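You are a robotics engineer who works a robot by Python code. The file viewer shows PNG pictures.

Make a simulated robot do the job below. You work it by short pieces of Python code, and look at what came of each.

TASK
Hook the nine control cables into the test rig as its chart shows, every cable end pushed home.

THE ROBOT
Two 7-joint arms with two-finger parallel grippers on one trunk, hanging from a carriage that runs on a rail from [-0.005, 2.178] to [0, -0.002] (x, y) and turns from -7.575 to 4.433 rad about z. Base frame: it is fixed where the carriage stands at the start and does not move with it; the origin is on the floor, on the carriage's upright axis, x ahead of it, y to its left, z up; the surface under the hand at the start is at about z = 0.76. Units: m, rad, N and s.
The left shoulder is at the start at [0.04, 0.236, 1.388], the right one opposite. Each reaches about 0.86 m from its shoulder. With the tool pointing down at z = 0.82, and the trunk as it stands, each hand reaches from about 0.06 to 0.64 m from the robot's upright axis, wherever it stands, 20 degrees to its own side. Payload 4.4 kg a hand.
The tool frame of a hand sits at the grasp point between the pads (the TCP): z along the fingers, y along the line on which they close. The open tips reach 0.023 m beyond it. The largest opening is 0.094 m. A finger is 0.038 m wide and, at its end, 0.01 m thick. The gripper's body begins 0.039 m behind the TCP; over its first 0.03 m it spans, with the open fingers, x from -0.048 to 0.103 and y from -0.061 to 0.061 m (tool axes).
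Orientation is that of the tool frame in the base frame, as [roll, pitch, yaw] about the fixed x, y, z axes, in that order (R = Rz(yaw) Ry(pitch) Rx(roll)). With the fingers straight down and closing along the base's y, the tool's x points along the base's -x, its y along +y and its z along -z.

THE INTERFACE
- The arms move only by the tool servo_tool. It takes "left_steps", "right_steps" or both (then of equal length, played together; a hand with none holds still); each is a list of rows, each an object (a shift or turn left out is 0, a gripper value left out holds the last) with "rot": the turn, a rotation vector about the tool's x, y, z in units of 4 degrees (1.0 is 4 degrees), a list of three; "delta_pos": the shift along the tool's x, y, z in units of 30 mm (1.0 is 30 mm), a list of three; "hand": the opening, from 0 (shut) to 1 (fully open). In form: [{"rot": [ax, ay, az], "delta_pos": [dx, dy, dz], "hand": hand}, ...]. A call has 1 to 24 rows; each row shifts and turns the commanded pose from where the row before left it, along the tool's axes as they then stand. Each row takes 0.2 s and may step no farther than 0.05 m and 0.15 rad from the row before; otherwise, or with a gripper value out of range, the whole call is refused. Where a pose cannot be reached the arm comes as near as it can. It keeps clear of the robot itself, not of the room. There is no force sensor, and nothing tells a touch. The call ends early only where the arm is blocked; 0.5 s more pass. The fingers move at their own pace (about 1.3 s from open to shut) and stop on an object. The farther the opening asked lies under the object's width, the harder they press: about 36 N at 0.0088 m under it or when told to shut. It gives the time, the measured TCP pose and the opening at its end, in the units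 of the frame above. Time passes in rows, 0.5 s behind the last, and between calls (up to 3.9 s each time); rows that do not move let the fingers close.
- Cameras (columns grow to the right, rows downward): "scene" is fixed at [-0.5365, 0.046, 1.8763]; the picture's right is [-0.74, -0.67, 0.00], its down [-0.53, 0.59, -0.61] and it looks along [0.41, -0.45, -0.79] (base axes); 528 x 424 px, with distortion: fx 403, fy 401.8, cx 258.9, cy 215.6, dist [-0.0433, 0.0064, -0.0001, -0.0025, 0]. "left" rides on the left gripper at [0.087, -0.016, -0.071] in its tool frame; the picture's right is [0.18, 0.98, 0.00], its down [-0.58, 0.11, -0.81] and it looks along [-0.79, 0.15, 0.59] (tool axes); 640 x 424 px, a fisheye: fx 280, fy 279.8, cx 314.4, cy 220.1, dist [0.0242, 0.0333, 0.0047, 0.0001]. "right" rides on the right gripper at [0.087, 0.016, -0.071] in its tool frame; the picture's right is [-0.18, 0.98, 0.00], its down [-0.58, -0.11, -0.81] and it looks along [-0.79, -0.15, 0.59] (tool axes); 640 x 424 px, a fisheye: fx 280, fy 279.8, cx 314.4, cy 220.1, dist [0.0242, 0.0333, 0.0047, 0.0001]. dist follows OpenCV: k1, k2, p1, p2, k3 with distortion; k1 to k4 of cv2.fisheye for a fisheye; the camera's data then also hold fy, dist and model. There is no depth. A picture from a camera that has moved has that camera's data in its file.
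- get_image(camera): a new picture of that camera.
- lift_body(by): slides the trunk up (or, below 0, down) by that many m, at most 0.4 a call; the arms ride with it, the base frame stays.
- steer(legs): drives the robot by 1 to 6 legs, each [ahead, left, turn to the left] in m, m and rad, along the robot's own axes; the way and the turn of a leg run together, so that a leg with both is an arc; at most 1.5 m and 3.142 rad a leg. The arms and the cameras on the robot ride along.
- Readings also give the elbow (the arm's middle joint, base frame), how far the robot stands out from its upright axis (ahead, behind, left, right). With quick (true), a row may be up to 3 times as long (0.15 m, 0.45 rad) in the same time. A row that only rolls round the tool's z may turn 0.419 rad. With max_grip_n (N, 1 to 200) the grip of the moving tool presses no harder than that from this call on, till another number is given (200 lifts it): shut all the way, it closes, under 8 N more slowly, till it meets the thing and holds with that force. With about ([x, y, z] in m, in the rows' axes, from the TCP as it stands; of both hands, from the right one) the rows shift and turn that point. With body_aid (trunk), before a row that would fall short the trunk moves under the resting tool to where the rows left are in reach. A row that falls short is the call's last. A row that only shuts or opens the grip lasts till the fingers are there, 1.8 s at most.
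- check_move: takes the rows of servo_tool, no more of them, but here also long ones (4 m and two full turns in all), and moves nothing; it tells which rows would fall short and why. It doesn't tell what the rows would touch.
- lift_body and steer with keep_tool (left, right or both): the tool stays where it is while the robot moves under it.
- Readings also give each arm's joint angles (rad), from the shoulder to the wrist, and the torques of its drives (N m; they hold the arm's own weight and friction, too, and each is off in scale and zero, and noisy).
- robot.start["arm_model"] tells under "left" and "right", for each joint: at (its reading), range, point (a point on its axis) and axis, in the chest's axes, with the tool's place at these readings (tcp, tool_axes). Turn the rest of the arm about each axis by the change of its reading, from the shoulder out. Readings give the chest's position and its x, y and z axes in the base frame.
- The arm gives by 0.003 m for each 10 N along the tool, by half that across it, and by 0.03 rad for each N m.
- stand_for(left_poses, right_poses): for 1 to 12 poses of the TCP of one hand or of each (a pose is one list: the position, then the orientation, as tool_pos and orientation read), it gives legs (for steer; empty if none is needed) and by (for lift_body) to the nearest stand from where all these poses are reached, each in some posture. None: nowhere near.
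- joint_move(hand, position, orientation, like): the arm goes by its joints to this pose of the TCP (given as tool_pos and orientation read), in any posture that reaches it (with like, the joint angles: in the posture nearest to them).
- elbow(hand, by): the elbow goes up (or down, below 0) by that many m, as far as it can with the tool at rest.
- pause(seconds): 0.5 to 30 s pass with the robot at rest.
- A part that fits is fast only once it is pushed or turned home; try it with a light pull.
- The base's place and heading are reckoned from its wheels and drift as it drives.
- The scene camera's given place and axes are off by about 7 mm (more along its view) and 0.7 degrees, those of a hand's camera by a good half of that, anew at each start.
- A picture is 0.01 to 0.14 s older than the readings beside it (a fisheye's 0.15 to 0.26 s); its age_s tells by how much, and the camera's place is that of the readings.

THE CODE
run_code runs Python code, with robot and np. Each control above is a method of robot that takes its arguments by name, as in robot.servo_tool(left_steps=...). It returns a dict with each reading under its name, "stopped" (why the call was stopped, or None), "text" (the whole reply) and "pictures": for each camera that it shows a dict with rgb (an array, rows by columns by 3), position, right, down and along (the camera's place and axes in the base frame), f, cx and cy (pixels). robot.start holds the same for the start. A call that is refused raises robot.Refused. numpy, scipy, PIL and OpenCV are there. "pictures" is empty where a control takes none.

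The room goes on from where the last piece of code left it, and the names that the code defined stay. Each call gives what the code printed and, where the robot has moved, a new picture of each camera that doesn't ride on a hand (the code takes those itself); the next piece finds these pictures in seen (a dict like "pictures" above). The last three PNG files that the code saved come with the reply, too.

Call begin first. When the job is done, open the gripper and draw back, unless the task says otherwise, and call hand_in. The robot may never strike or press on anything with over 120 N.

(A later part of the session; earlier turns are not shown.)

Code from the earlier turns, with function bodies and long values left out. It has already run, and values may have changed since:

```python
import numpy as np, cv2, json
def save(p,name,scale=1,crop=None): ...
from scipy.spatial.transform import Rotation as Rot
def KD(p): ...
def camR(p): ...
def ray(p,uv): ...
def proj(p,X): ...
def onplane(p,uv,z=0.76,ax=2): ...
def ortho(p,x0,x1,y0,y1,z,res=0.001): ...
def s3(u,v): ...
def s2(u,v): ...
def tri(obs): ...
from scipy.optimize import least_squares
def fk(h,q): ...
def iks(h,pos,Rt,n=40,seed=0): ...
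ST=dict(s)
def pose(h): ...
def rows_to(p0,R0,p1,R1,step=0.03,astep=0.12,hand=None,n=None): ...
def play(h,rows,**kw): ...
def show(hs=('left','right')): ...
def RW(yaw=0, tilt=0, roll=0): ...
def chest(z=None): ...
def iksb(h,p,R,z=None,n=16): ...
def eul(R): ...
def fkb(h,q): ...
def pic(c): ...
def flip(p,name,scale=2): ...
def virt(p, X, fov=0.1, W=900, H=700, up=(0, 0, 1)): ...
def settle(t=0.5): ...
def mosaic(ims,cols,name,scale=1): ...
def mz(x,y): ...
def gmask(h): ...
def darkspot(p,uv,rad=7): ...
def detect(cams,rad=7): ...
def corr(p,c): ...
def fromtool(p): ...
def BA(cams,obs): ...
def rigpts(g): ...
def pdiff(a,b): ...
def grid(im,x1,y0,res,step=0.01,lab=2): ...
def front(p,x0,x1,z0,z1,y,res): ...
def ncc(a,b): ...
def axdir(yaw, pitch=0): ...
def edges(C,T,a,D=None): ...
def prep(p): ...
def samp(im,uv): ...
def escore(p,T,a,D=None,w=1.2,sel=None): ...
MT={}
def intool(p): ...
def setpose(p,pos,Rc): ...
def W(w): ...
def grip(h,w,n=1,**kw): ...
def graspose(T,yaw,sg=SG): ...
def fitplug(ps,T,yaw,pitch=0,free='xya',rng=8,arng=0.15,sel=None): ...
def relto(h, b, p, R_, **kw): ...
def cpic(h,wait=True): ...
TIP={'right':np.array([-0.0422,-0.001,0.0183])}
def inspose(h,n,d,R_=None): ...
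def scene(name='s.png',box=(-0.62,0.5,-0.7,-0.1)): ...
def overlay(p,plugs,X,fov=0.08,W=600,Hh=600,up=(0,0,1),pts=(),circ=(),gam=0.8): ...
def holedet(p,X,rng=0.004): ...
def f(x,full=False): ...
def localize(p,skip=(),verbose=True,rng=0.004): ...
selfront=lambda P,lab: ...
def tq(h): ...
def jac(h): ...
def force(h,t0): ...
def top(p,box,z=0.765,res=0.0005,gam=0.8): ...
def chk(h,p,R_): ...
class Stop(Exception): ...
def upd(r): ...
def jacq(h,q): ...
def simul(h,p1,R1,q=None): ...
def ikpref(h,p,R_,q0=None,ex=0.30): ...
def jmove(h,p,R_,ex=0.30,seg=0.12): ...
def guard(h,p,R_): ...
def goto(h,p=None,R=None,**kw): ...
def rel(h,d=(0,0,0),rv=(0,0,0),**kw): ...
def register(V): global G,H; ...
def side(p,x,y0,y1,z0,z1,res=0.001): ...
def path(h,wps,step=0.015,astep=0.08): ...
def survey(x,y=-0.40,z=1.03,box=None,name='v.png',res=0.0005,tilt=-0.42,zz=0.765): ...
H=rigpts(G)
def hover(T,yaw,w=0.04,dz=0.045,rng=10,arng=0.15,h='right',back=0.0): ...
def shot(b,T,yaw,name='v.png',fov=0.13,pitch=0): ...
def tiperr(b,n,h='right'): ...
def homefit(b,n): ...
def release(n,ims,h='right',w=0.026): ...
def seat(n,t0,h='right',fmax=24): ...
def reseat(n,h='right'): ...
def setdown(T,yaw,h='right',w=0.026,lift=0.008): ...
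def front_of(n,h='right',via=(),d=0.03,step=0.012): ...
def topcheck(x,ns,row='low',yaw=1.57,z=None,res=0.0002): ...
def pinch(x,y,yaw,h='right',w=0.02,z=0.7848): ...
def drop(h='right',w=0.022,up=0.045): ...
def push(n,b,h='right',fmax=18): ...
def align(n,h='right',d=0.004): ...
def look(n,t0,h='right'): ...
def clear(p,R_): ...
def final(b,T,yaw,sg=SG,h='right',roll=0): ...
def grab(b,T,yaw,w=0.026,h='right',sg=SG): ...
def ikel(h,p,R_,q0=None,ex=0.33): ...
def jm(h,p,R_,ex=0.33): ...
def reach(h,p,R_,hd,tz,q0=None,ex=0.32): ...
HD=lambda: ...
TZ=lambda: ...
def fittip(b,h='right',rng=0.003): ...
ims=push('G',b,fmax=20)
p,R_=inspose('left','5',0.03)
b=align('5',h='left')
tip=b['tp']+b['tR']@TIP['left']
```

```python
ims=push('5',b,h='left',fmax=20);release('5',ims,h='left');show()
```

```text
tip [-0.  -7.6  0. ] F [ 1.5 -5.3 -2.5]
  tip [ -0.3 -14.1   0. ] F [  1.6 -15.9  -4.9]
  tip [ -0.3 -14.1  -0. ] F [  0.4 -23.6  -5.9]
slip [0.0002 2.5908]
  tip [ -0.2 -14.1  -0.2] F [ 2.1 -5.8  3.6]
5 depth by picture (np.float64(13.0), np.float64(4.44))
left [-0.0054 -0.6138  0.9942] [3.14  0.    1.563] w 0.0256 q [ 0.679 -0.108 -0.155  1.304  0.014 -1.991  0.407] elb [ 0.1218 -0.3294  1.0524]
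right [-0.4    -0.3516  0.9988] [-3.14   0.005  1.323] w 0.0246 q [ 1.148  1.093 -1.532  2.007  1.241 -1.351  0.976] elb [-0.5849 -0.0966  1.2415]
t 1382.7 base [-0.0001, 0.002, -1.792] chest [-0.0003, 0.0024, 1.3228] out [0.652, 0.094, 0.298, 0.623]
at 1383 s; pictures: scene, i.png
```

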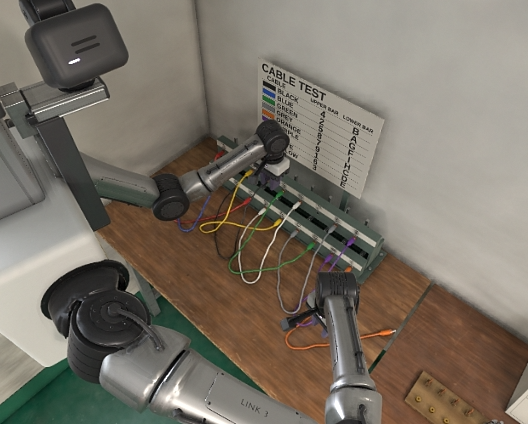

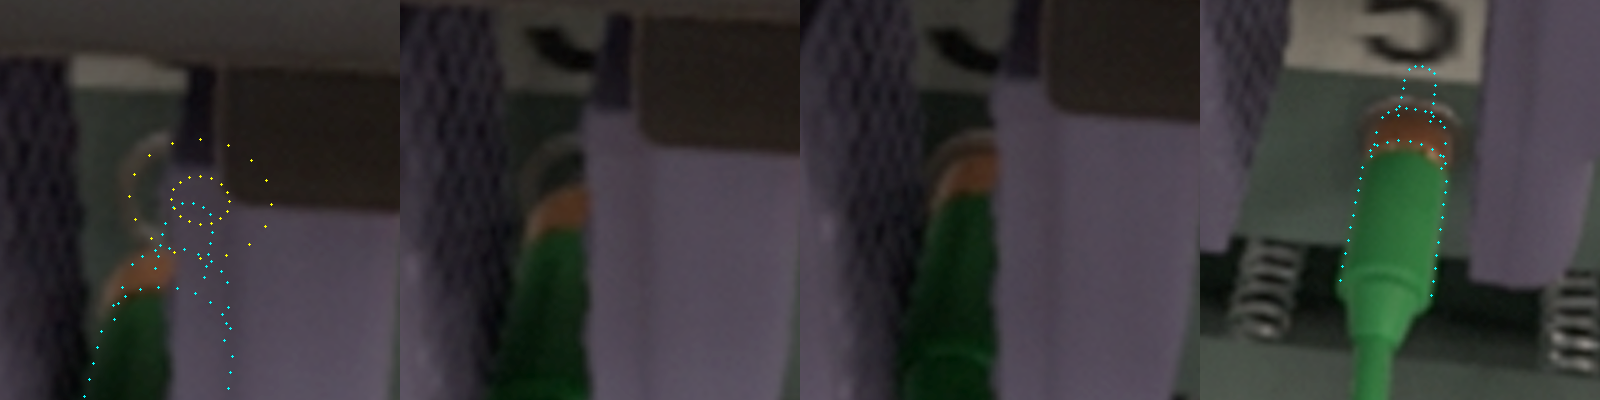

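```python
goto('left',(0.01,-0.50,0.97),RW(0,0.2),step=0.02)
goto('left',(0.03,-0.42,0.95),RW(-0.2,0.25),step=0.02);show(['left'])
dh=-1.50-HD();E=Rot.from_euler('z',dh).as_matrix()@np.array(ST['left_elbow']);print(E);assert E[0]<0.37
upd(robot.steer(legs=[[0,0,dh]]));show()
print(reach('right',(-0.506,-0.54,0.7855),RW(-0.7),HD(),TZ()),reach('right',(-0.147,-0.665,0.904),RW(0),HD(),TZ()))
goto('right',(-0.46,-0.47,0.92),RW(-0.6),hand=W(0.07));b=cpic('right')
save(top(b,(-0.62,-0.36,-0.66,-0.40),0.768,0.0003),'v.png')
```

```text
left [ 0.0294 -0.4179  0.9517] [3.139 0.252 1.366] w 0.0256 q [ 0.056 -0.042 -0.325  2.105 -0.112 -1.932  0.286] elb [ 0.1849 -0.1316  0.9526]
t 1385.9 base [-0.0001, 0.002, -1.792] chest [-0.0003, 0.0024, 1.3229] out [0.486, 0.094, 0.294, 0.623]
[ 0.215  -0.0728  0.9526]
left [ 0.1496 -0.3916  0.953 ] [3.141 0.251 1.655] w 0.0256 q [ 0.056 -0.04  -0.325  2.105 -0.112 -1.93   0.286] elb [ 0.2129 -0.073   0.9495]
right [-0.2827 -0.451   0.999 ] [-3.137  0.005  1.612] w 0.0246 q [ 1.148  1.093 -1.532  2.005  1.241 -1.351  0.977] elb [-0.533  -0.2624  1.2441]
t 1387.4 base [-0.0001, -0.0019, -1.501] chest [-0.0005, 0.0024, 1.3229] out [0.486, 0.094, 0.294, 0.624]
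(array([ 0.82,  0.83, -1.39,  0.77,  1.49, -0.95,  0.69]), np.float64(0.0), array([-0.47, -0.28,  1.14])) (array([ 1.15,  0.31, -1.5 ,  0.81,  1.31, -1.25,  0.59]), np.float64(0.0), array([-0.29, -0.39,  1.17]))
at 1390 s; pictures: scene, v.png
```

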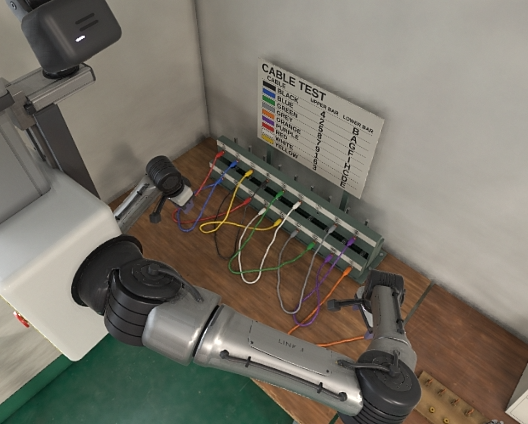

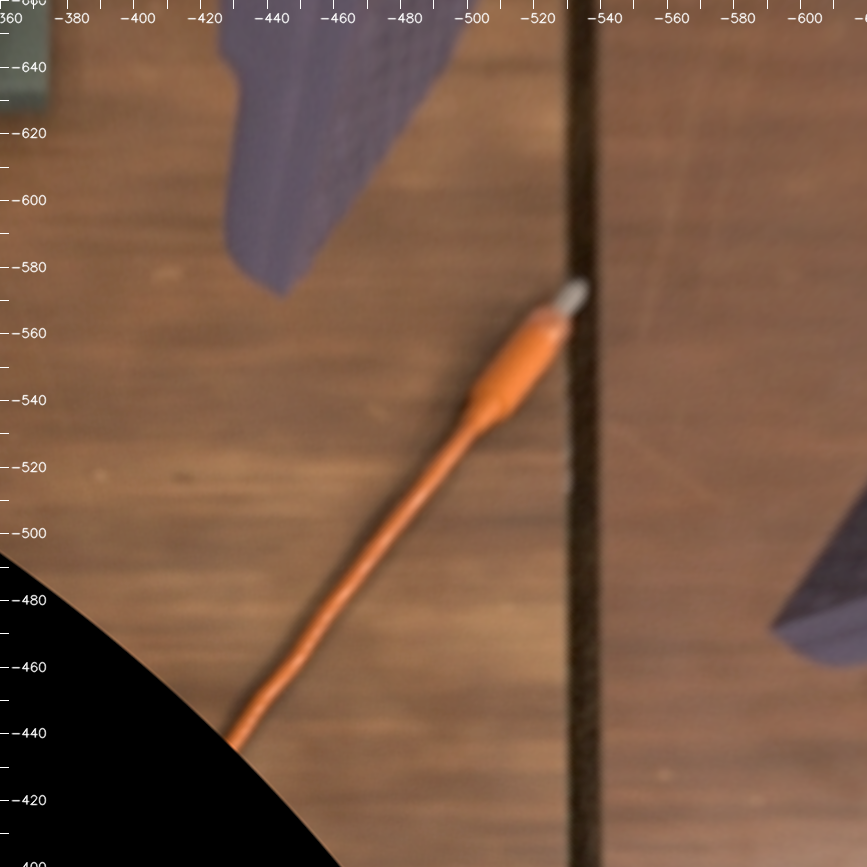

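```python
b,T,yaw=hover((-0.534,-0.573),-0.68);shot(b,T,yaw,'h.png')
grab(b,T,yaw)
```

```text
plug [-0.532  -0.5731  0.768 ] -0.662 score 4.29
mid [-0.5329 -0.5735  0.768 ] -0.666 3.68
in tool [-0.0422 -0.0001  0.0187] yaw err 0.003 z 0.7867 F [0.  0.1 0.1] score 3.6
alt pitch -0.08 3.54
width 0.0114 slip [0.     3.0864]
at 1399 s; pictures: scene, h.png, g.png
```

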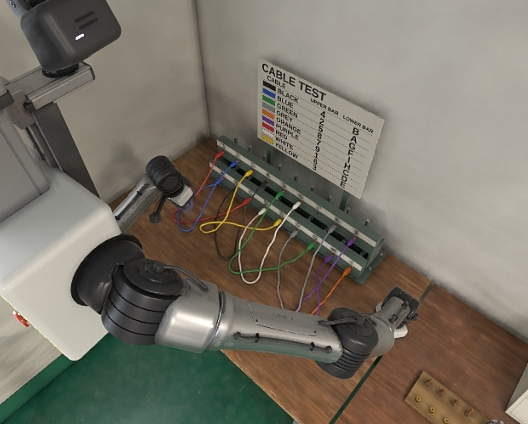

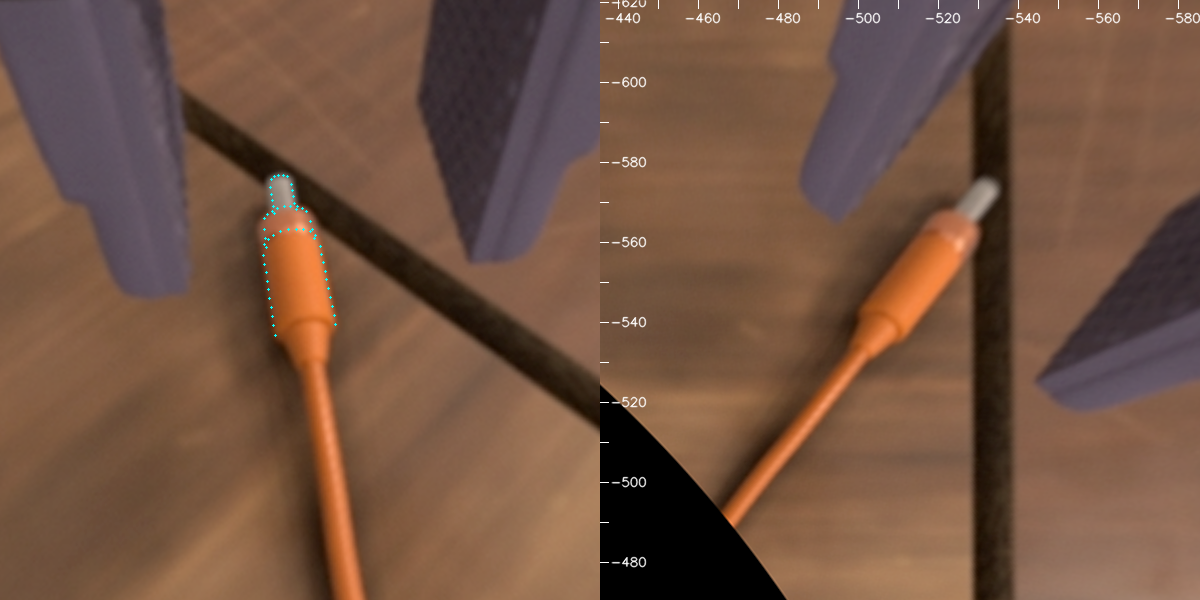

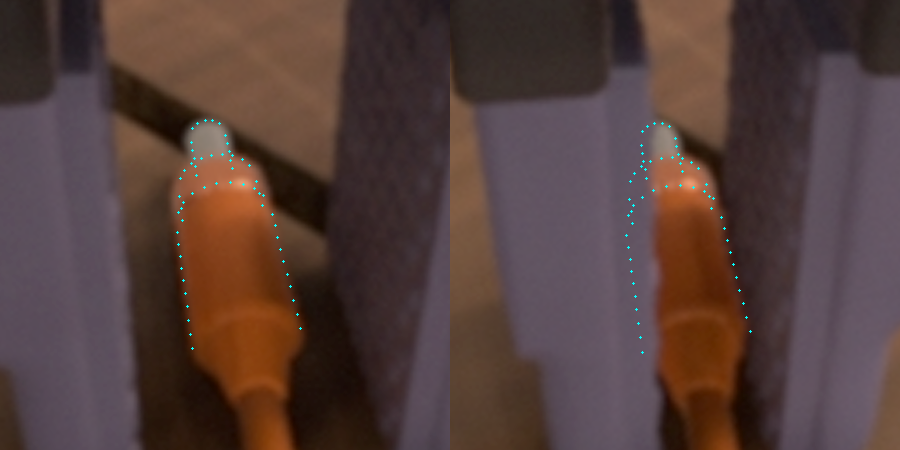

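```python
rel('right',(0,0,0.04),step=0.012)
goto('right',(-0.43,-0.47,0.90),RW(-0.45),step=0.015)
goto('right',(-0.32,-0.43,0.93),RW(-0.1),step=0.015)
goto('right',(-0.20,-0.43,0.93),RW(0.1),step=0.015)
goto('right',(-0.15,-0.51,0.92),RW(0),step=0.015)
b=localize(cpic('right'),rng=0.007);save(b['rgb'][::-1,::-1],'r.png')
goto('left',(0.12,-0.39,0.97),RW(-0.9,0.25),step=0.02);bl=cpic('left');save(bl['rgb'][::-1,::-1],'l.png')
```

```text
no holes
at 1412 s; pictures: scene, r.png, l.png
```

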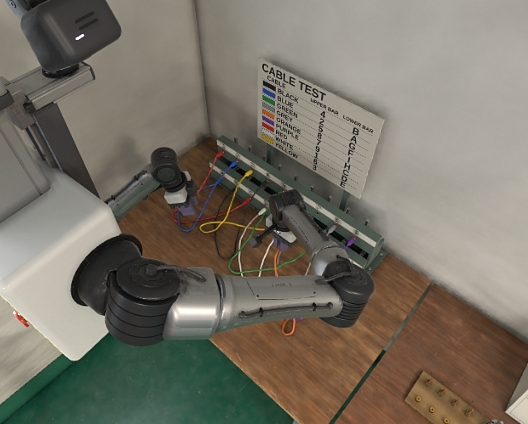

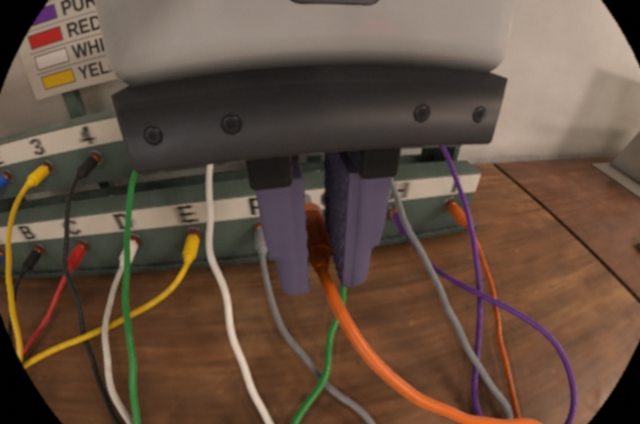

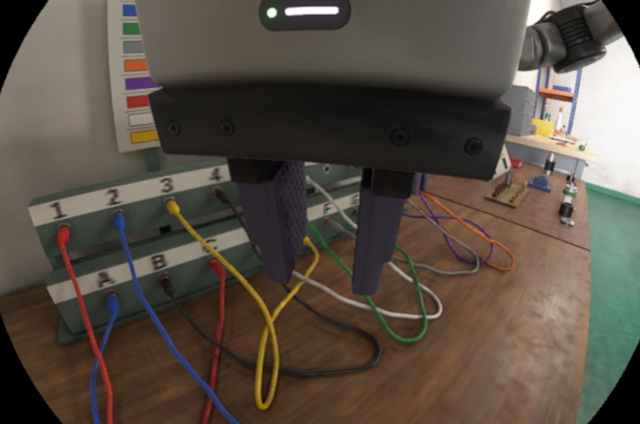

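```python
t0=tq('right')
front_of('7',step=0.01)
b=cpic('right');print(holedet(b,H['7'],0.007))
im0=overlay(b,[],H['7'],0.06,500,500,circ=[H['7']])
b=align('7')
tip=b['tp']+b['tR']@TIP['right']
mosaic([im0,overlay(b,[(tip,-b['tR'][:,0])],H['7'],0.06,500,500,circ=[H['7']]),overlay(b,[],H['7']+[0,0.04,0],0.2,500,500)],3,'a.png')
bl=cpic('left');save(bl['rgb'][::-1,::-1],'l.png')
```

```text
(array([342.4042, 250.0375]), np.float32(0.447636), array([-0.1463, -0.6819,  0.887 ]))
no holes
slip z -0.0002 2.71
no holes
no holes
err mm [0.5 3.6 1.7]
no holes
err mm [0.2 3.9 0.4]
at 1420 s; pictures: scene, a.png, l.png
```

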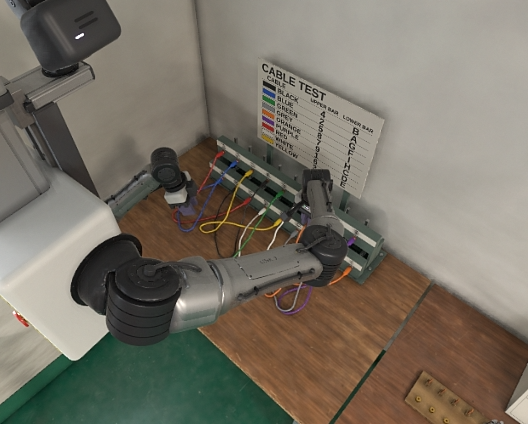

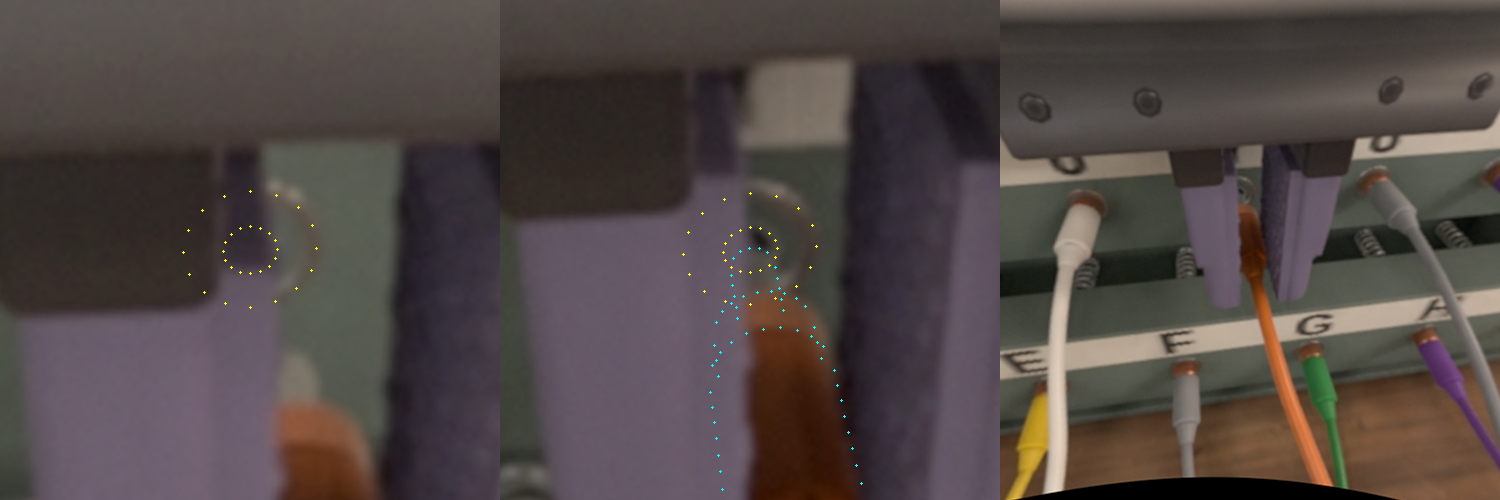

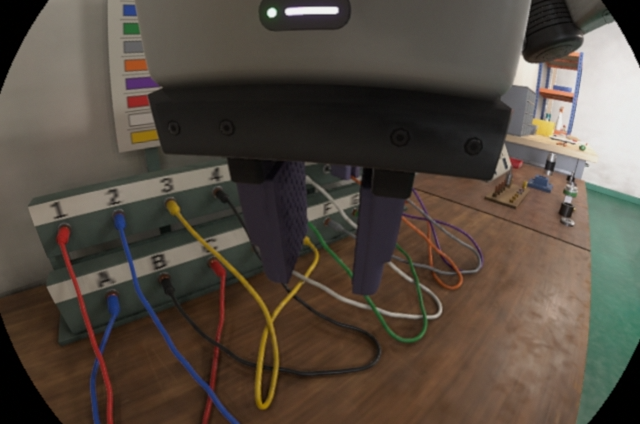

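```python
ims=push('7',b,fmax=20);release('7',ims);show()
b=survey(-0.15,y=-0.38,z=1.05,name='v.png',box=(-0.42,0.2,-0.68,-0.25),tilt=-0.35,res=0.0006,zz=0.78)
```

```text
no holes
  tip [ 0.6 -6.2 -0.5] F [ 1.3 -4.2  0.1]
no holes
  tip [ -0.3 -14.   -0.1] F [  1.  -14.1  -1.3]
no holes
  tip [ -0.2 -14.3   0.2] F [  2.  -18.3  -1.5]
no holes
  tip [ -0.1 -14.2  -0. ] F [  2.1 -24.7  -4.1]
slip [-0.003   2.0425]
no holes
  tip [  0.3 -14.9  -0.4] F [ 1.9 -5.5  0.2]
no holes
7 depth by picture (np.float64(13.8), np.float64(3.67))
left [ 0.1203 -0.3905  0.9707] [3.137 0.249 0.667] w 0.0256 q [ 0.19   0.145 -0.463  2.105  0.358 -1.963 -0.332] elb [ 0.2852 -0.117   0.9621]
right [-0.1467 -0.6143  0.9999] [3.141 0.002 1.571] w 0.0264 q [ 1.248  0.545 -1.492  1.347  1.318 -1.422  0.883] elb [-0.375  -0.3833  1.2201]
t 1434.1 base [-0.0002, -0.002, -1.499] chest [-0.0004, 0.0013, 1.3214] out [0.657, 0.094, 0.344, 0.475]
at 1437 s; pictures: scene, i.png, v.png
```

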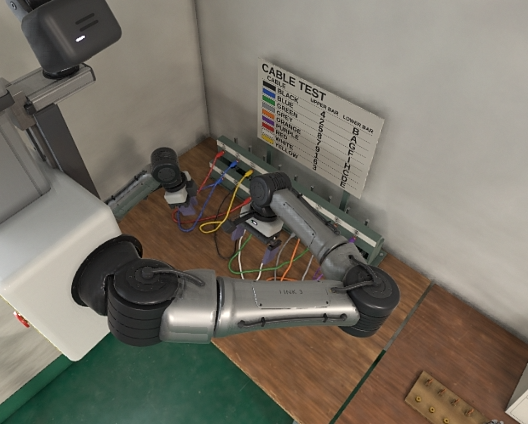

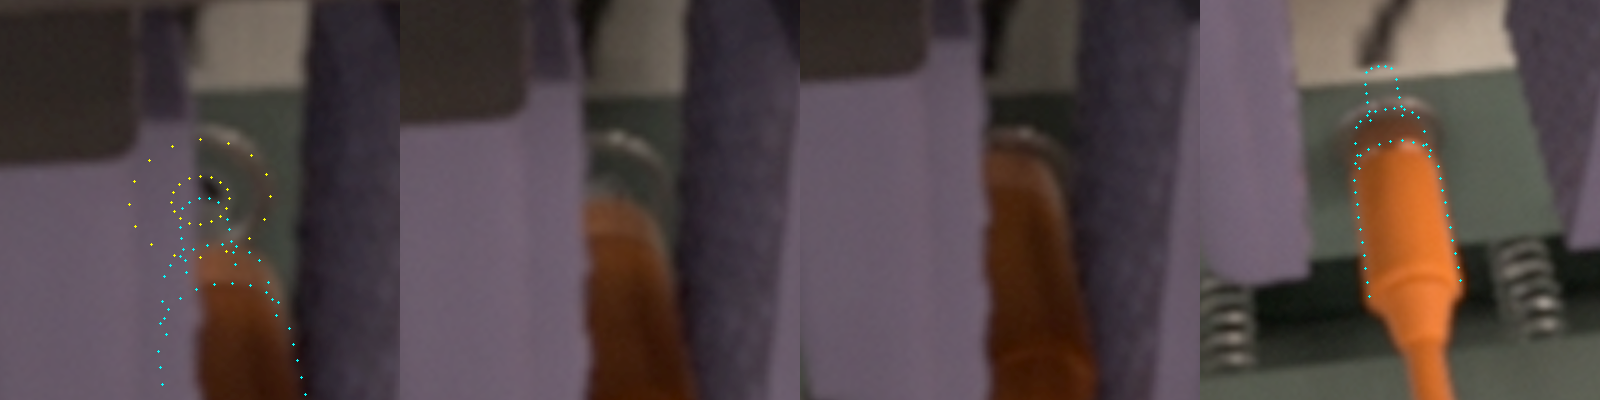

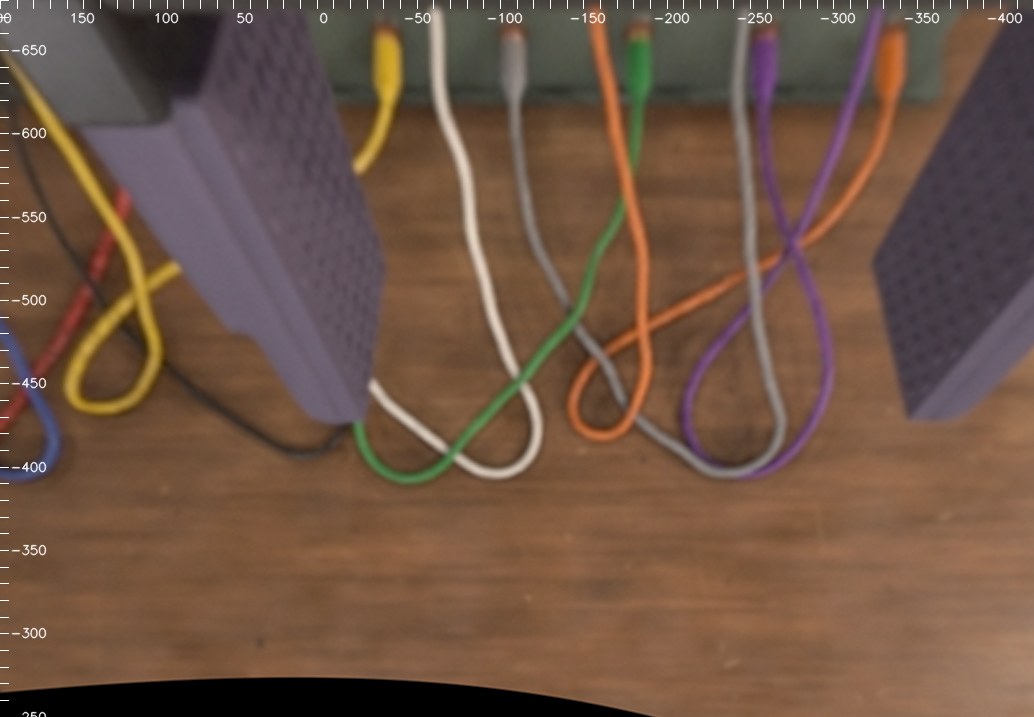

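```python
def campose(h,x,yaw,z=1.10,y=-0.634,tilt=-0.5):
    R_=RW(yaw,tilt);return np.array([x,y,z])-R_@MT[h][0],R_
for x in (-0.29,-0.18,-0.08,0.0):
    for yw in (1.57,-1.57):
        p,R_=campose('right',x,yw);print('R',x,yw,p.round(3),reach('right',p,R_,HD(),1.37))
for x in (0.0,0.12,0.24):
    for yw in (1.57,-1.57):
        p,R_=campose('left',x,yw);print('L',x,yw,p.round(3),reach('left',p,R_,HD(),1.37),reach('left',p,R_,-1.7,1.37))
```

```text
R -0.29 1.57 [-0.251 -0.647  1.   ] (array([ 1.36,  0.44, -1.9 ,  1.06,  1.23, -1.46, -0.75]), np.float64(0.0), array([-0.34, -0.4 ,  1.29]))
R -0.29 -1.57 [-0.329 -0.621  1.   ] (array([ 1.04,  0.83, -1.28,  1.06,  1.83, -1.19,  1.69]), np.float64(0.0), array([-0.47, -0.31,  1.24]))
R -0.18 1.57 [-0.141 -0.647  1.   ] (array([ 1.34,  0.21, -1.88,  0.92,  1.27, -1.52, -0.69]), np.float64(0.0), array([-0.25, -0.42,  1.27]))
R -0.18 -1.57 [-0.219 -0.621  1.   ] (array([ 1.05,  0.71, -1.31,  1.2 ,  1.71, -1.12,  1.95]), np.float64(0.0), array([-0.43, -0.34,  1.23]))
R -0.08 1.57 [-0.041 -0.647  1.   ] (array([ 1.3 , -0.07, -1.87,  0.59,  1.29, -1.55, -0.74]), np.float64(0.0), array([-0.15, -0.4 ,  1.26]))
R -0.08 -1.57 [-0.119 -0.621  1.   ] (array([ 1.06,  0.56, -1.32,  1.21,  1.6 , -1.09,  2.14]), np.float64(0.0), array([-0.38, -0.36,  1.21]))
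R 0.0 1.57 [ 0.039 -0.647  1.   ] (array([ 1.22, -0.35, -1.62,  0.18,  1.04, -1.55, -0.88]), np.float64(0.0184), array([-0.05, -0.36,  1.25]))
R 0.0 -1.57 [-0.039 -0.621  1.   ] (array([ 1.07,  0.4 , -1.33,  1.16,  1.52, -1.08,  2.24]), np.float64(0.0), array([-0.33, -0.38,  1.2 ]))
L 0.0 1.57 [ 0.041 -0.619  0.994] (array([ 0.74, -0.25, -0.05,  0.94,  0.34, -1.63,  1.74]), np.float64(0.0), array([ 0.16, -0.3 ,  1.12])) (array([ 0.63, -0.25,  0.29,  1.23,  0.13, -1.79,  1.63]), np.float64(0.0), array([ 0.11, -0.3 ,  1.09]))
L 0.0 -1.57 [-0.041 -0.649  0.994] (array([ 1.2 , -0.39, -1.57,  0.34,  0.93, -1.56, -0.84]), np.float64(0.0516), array([ 0.09, -0.34,  1.25])) (array([ 1.19, -0.3 , -1.35,  0.18,  0.78, -1.57, -0.88]), np.float64(0.011), array([ 0.05, -0.37,  1.25]))
L 0.12 1.57 [ 0.161 -0.619  0.994] (array([ 0.74, -0.19,  0.23,  1.02,  0.21, -1.78,  1.5 ]), np.float64(0.0), array([ 0.19, -0.3 ,  1.12])) (array([ 0.72, -0.26,  0.71,  1.29, -0.15, -1.92,  1.25]), np.float64(0.0), array([ 0.12, -0.32,  1.11]))
L 0.12 -1.57 [ 0.079 -0.649  0.994] (array([ 1.19, -0.32, -1.41,  0.19,  0.78, -1.5 , -1.03]), np.float64(0.006), array([ 0.11, -0.35,  1.25])) (array([ 0.94,  0.06, -0.84,  0.84,  0.27, -1.86, -0.96]), np.float64(0.0), array([ 0.19, -0.38,  1.17]))
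L 0.24 1.57 [ 0.281 -0.619  0.994] (array([ 0.78,  0.01,  0.27,  0.94,  0.31, -1.82,  1.37]), np.float64(0.0), array([ 0.27, -0.3 ,  1.13])) (array([ 0.57,  0.28,  0.18,  1.21,  0.66, -1.86,  1.57]), np.float64(0.0), array([ 0.31, -0.3 ,  1.09]))
L 0.24 -1.57 [ 0.199 -0.649  0.994] (array([ 0.98, -0.01, -0.8 ,  0.7 ,  0.18, -1.72, -1.18]), np.float64(0.0), array([ 0.24, -0.35,  1.18])) (array([ 0.88,  0.34, -0.87,  1.07,  0.39, -1.86, -1.01]), np.float64(0.0), array([ 0.29, -0.37,  1.16]))
at 1437 s; pictures: none, as the robot has not moved
```

```python
sc_=pic('scene')
r=least_squares(lambda X:np.r_[proj(sc_,[X])[0]-[257.5,137],proj(bl,[X])[0]-[520,271]],[0.15,-0.75,1.0]);print(r.x,r.fun.round(1))
for u in [(258,57),(384,119),(361,197)]:
    r2=least_squares(lambda X:proj(sc_,[[X[0],r.x[1],X[1]]])[0]-u,[0,1.1]);print(u,r2.x.round(3))
```

```text
[ 0.1841 -0.7393  0.9536] [-1.5 -2.8 -1.1 -0.7]
(258, 57) [0.174 1.248]
(384, 119) [-0.24   1.249]
(361, 197) [-0.242  0.956]
at 1437 s; pictures: none, as the robot has not moved
```

```python
upd(robot.lift_body(by=0.045))
def crops(b,ns):
    out=[]
    for n in ns:
        X=H[n];im=top(b,(X[0]-0.02,X[0]+0.02,X[1]-0.015,X[1]+0.045),X[2],0.00015)[:400,:266].copy();im=cv2.resize(im,(266,400))
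        im=(255*(im/255.)**0.8).astype(np.uint8);cv2.putText(im,n,(215,385),0,1.3,(0,255,255),3);out.append(im)
    return out
CK={}
p,R_=campose('right',-0.29,-1.57,y=-0.63)
goto('right',(p[0],-0.48,1.02),R_,hand=W(0.06))
for x,ns in [(-0.29,'HI9'),(-0.18,'G87'),(-0.075,'EF6')]:
    p,R_=campose('right',x,-1.57,y=-0.63);goto('right',p,R_,step=0.02);b=cpic('right')
    for n,im in zip(ns,crops(b,ns)): CK[n]=im
goto('right',(-0.2,-0.47,1.02),RW(-0.7,-0.2))
mosaic([CK[n] for n in '6789EFGHI']+[np.zeros((400,266,3),np.uint8)],5,'c.png')
```

```text
at 1450 s; pictures: scene, c.png
```

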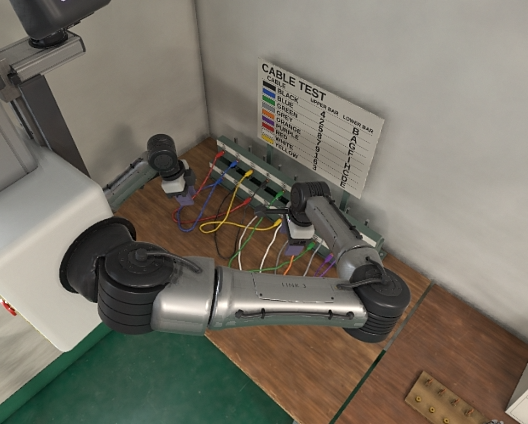

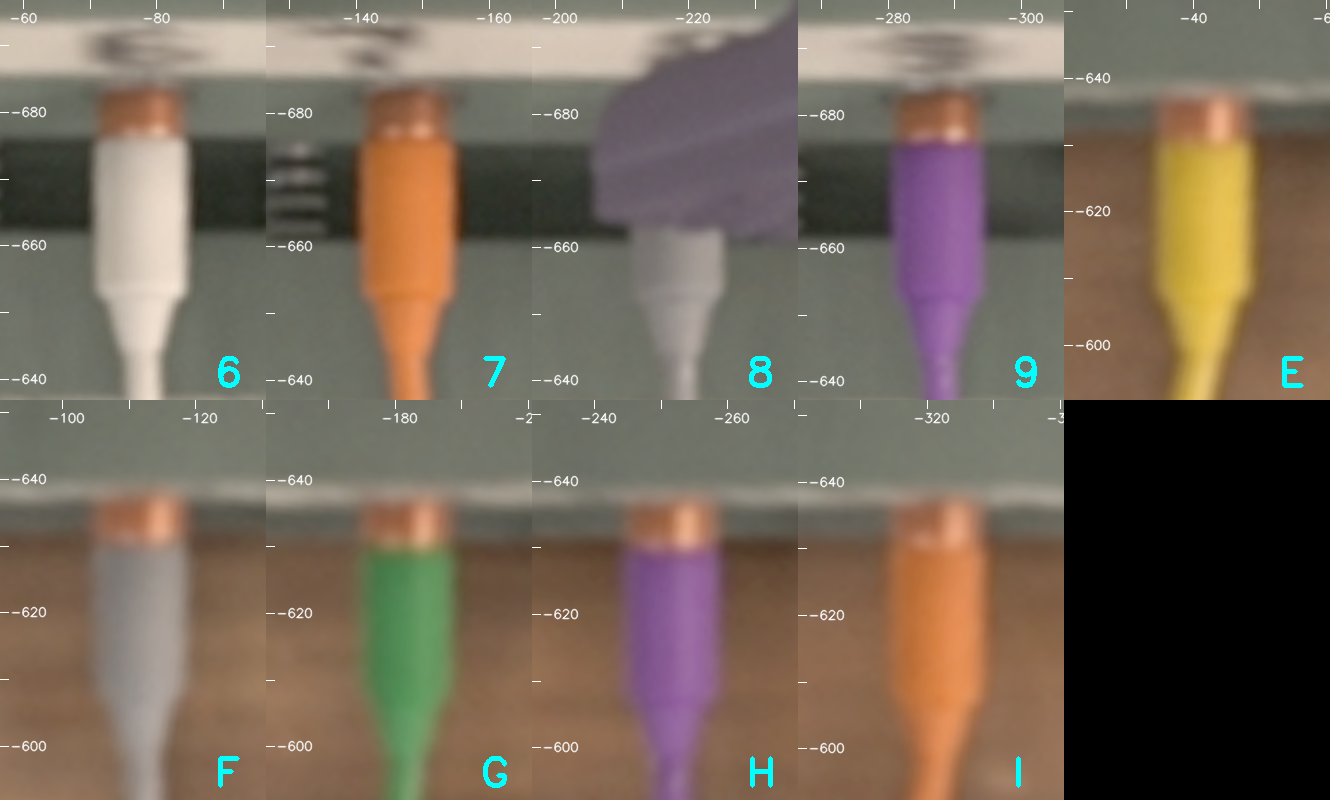

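```python
p,R_=campose('right',-0.235,-1.57,y=-0.63);goto('right',(p[0],-0.5,1.01),R_);goto('right',p,R_,step=0.02);b=cpic('right');CK['8']=crops(b,'8')[0]
goto('right',(-0.28,-0.46,1.02),RW(-0.7,-0.2));goto('right',(-0.30,-0.38,1.03),RW(0,0))
goto('left',(0.12,-0.45,1.0),RW(0.2,0.15),hand=W(0.06),step=0.02);print(ST['left_elbow'])
goto('left',(0.12,-0.53,0.99),RW(1.0,0.0),step=0.02);print(ST['left_elbow'])
for x,ns in [(0.12,'BC3'),(0.02,'D54'),(0.23,'A12')]:
    p,R_=campose('left',x,1.57,y=-0.63);goto('left',p,R_,step=0.02);b=cpic('left');print(ST['left_elbow'])
    for n,im in zip(ns,crops(b,ns)): CK[n]=im
mosaic([CK[n] for n in '12345ABCD8'],5,'c.png')
```

```text
[0.1842, -0.1419, 1.012]
[0.1577, -0.2211, 1.058]
[0.1942, -0.2937, 1.1105]
[0.1739, -0.2902, 1.1095]
[0.2871, -0.2911, 1.113]
at 1470 s; pictures: scene, c.png
```

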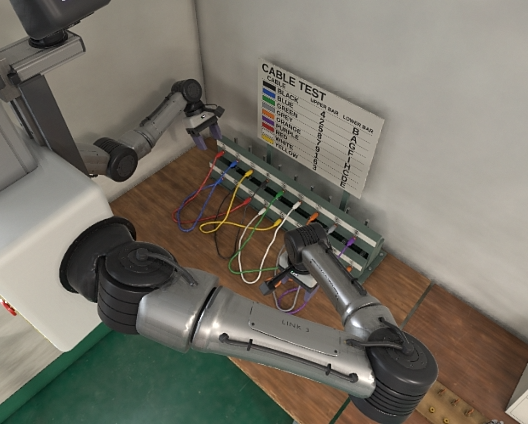

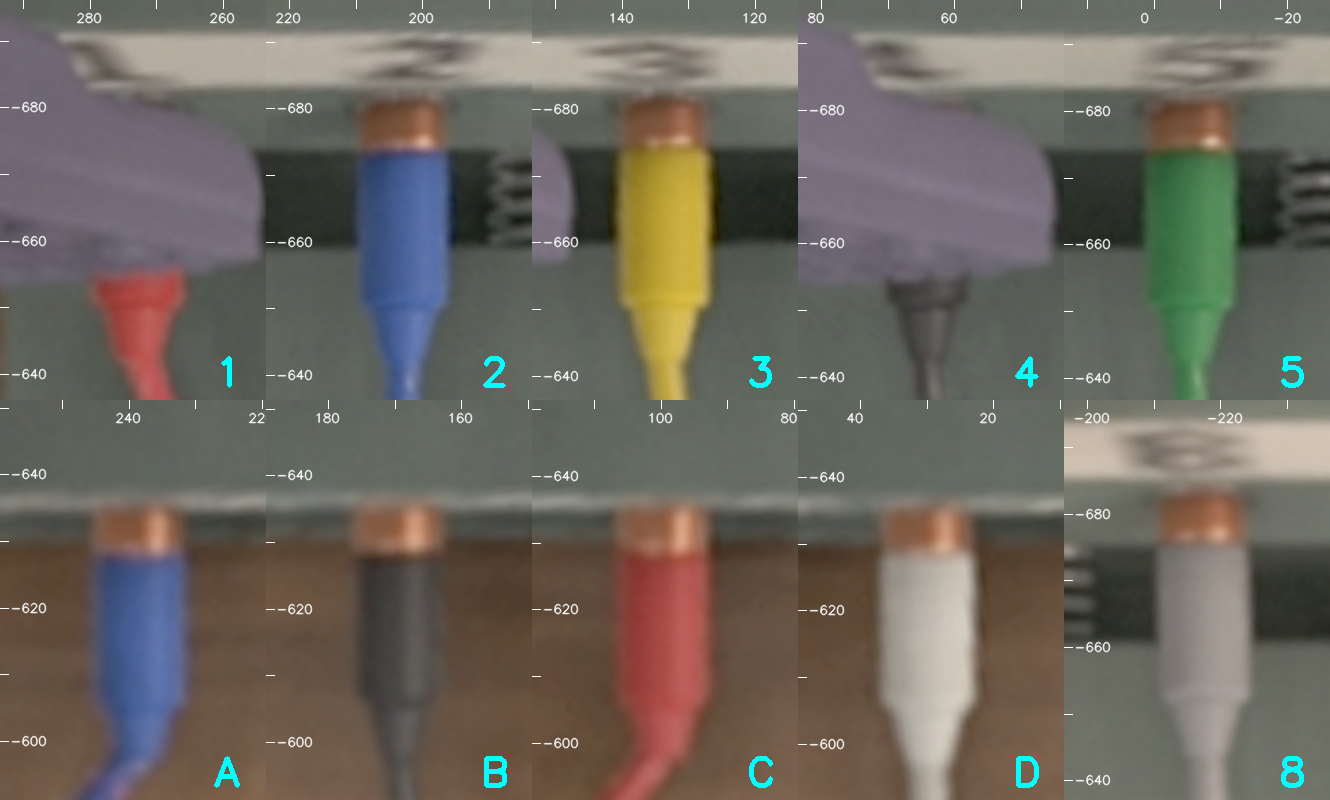

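```python
for x,ns in [(0.28,'1'),(0.075,'4')]:
    p,R_=campose('left',x,1.57,y=-0.63);goto('left',p,R_,step=0.02);b=cpic('left');print(ST['left_elbow'])
    CK[ns]=crops(b,ns)[0]
mosaic([CK[n] for n in '1234'],4,'c.png')
goto('left',(0.12,-0.53,0.99),RW(1.0,0.0),step=0.02)
goto('left',(0.14,-0.44,1.0),RW(0.1,0.15),step=0.02)
goto('left',(0.16,-0.36,1.0),RW(-0.2,0.25),hand=1.0,step=0.02)
goto('right',(-0.10,-0.36,1.06),RW(0.05,0.55),hand=1.0);b=cpic('right')
save(virt(b,(-0.03,-0.72,1.05),0.55,900,700,(0,0,1))['rgb'],'r.png')
goto('right',(-0.30,-0.33,1.05),RW(0,0.1),hand=1.0);show()
s=pic('scene');save(cv2.resize(s['rgb'][30:350,150:430],None,fx=3.5,fy=3.5,interpolation=cv2.INTER_CUBIC),'s.png')
```

```text
[0.3189, -0.3007, 1.1303]
[0.2032, -0.285, 1.1061]
left [ 0.1601 -0.3628  1.0005] [3.141 0.251 1.375] w 0.0935 q [ 0.267  0.489 -0.747  2.206  0.426 -1.805  0.667] elb [ 0.4007 -0.1229  1.0465]
right [-0.2998 -0.3296  1.051 ] [-3.139  0.1    1.578] w 0.0939 q [ 1.091  1.342 -1.653  2.419  0.972 -1.269  1.243] elb [-0.5824 -0.181   1.3121]
t 1483.6 base [-0.0002, -0.0019, -1.499] chest [-0.0005, 0.0023, 1.3685] out [0.412, 0.094, 0.471, 0.661]
at 1484 s; pictures: scene, c.png, r.png, s.png
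```

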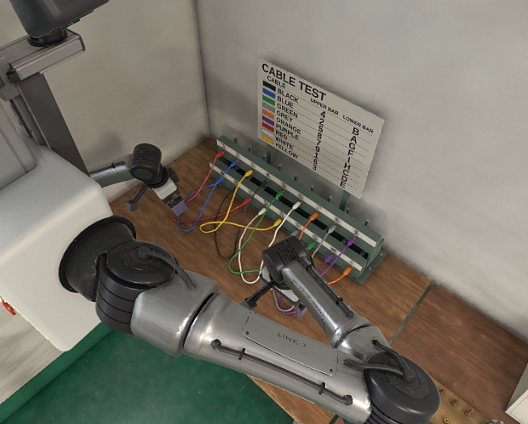

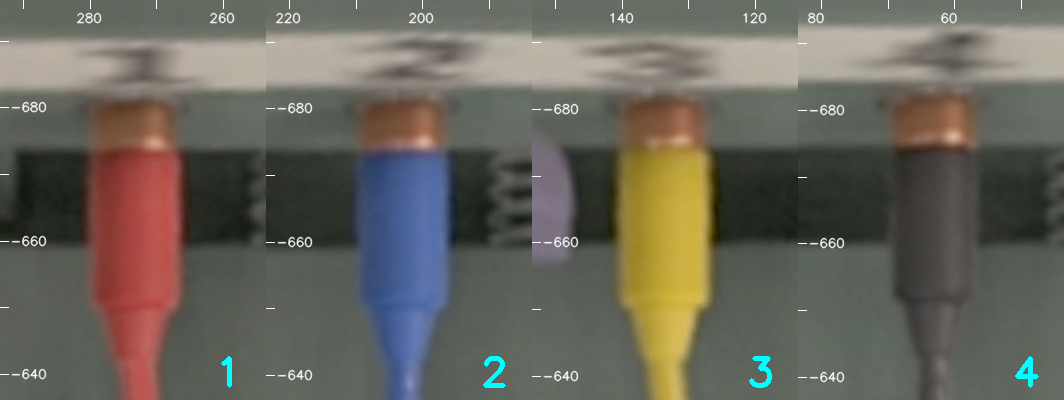

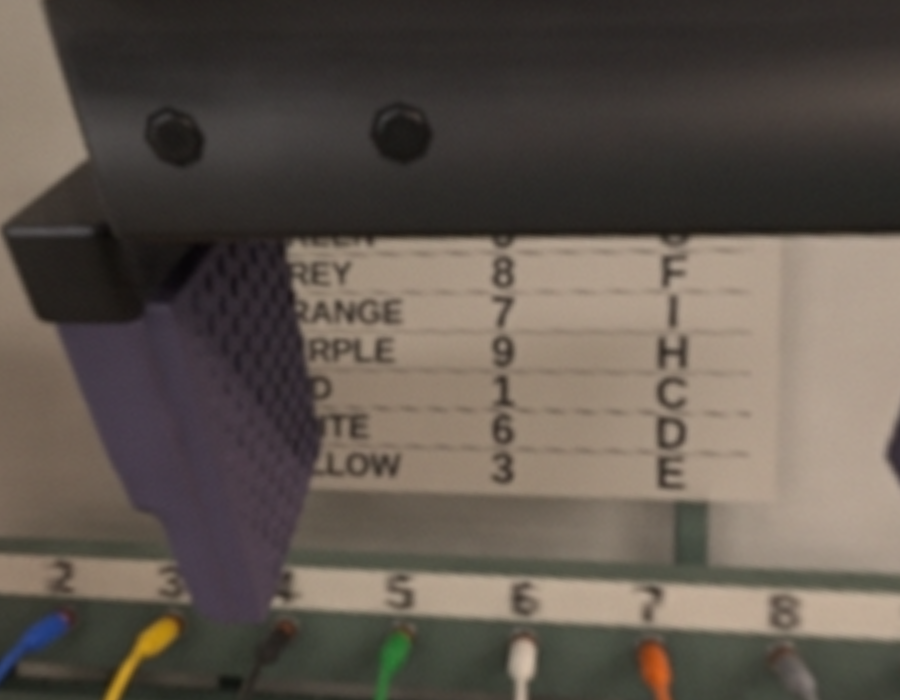

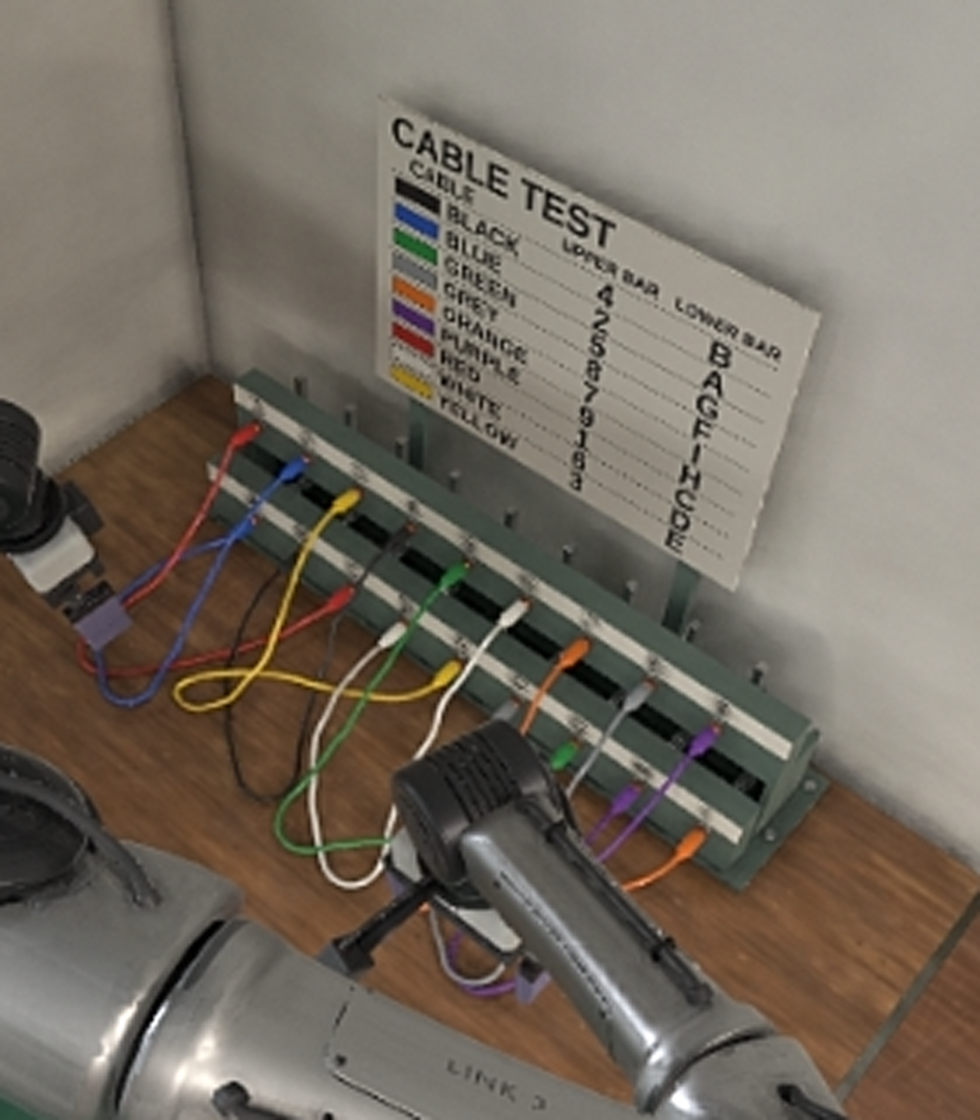

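Request:
hand_in()

```text
Handed in.
```

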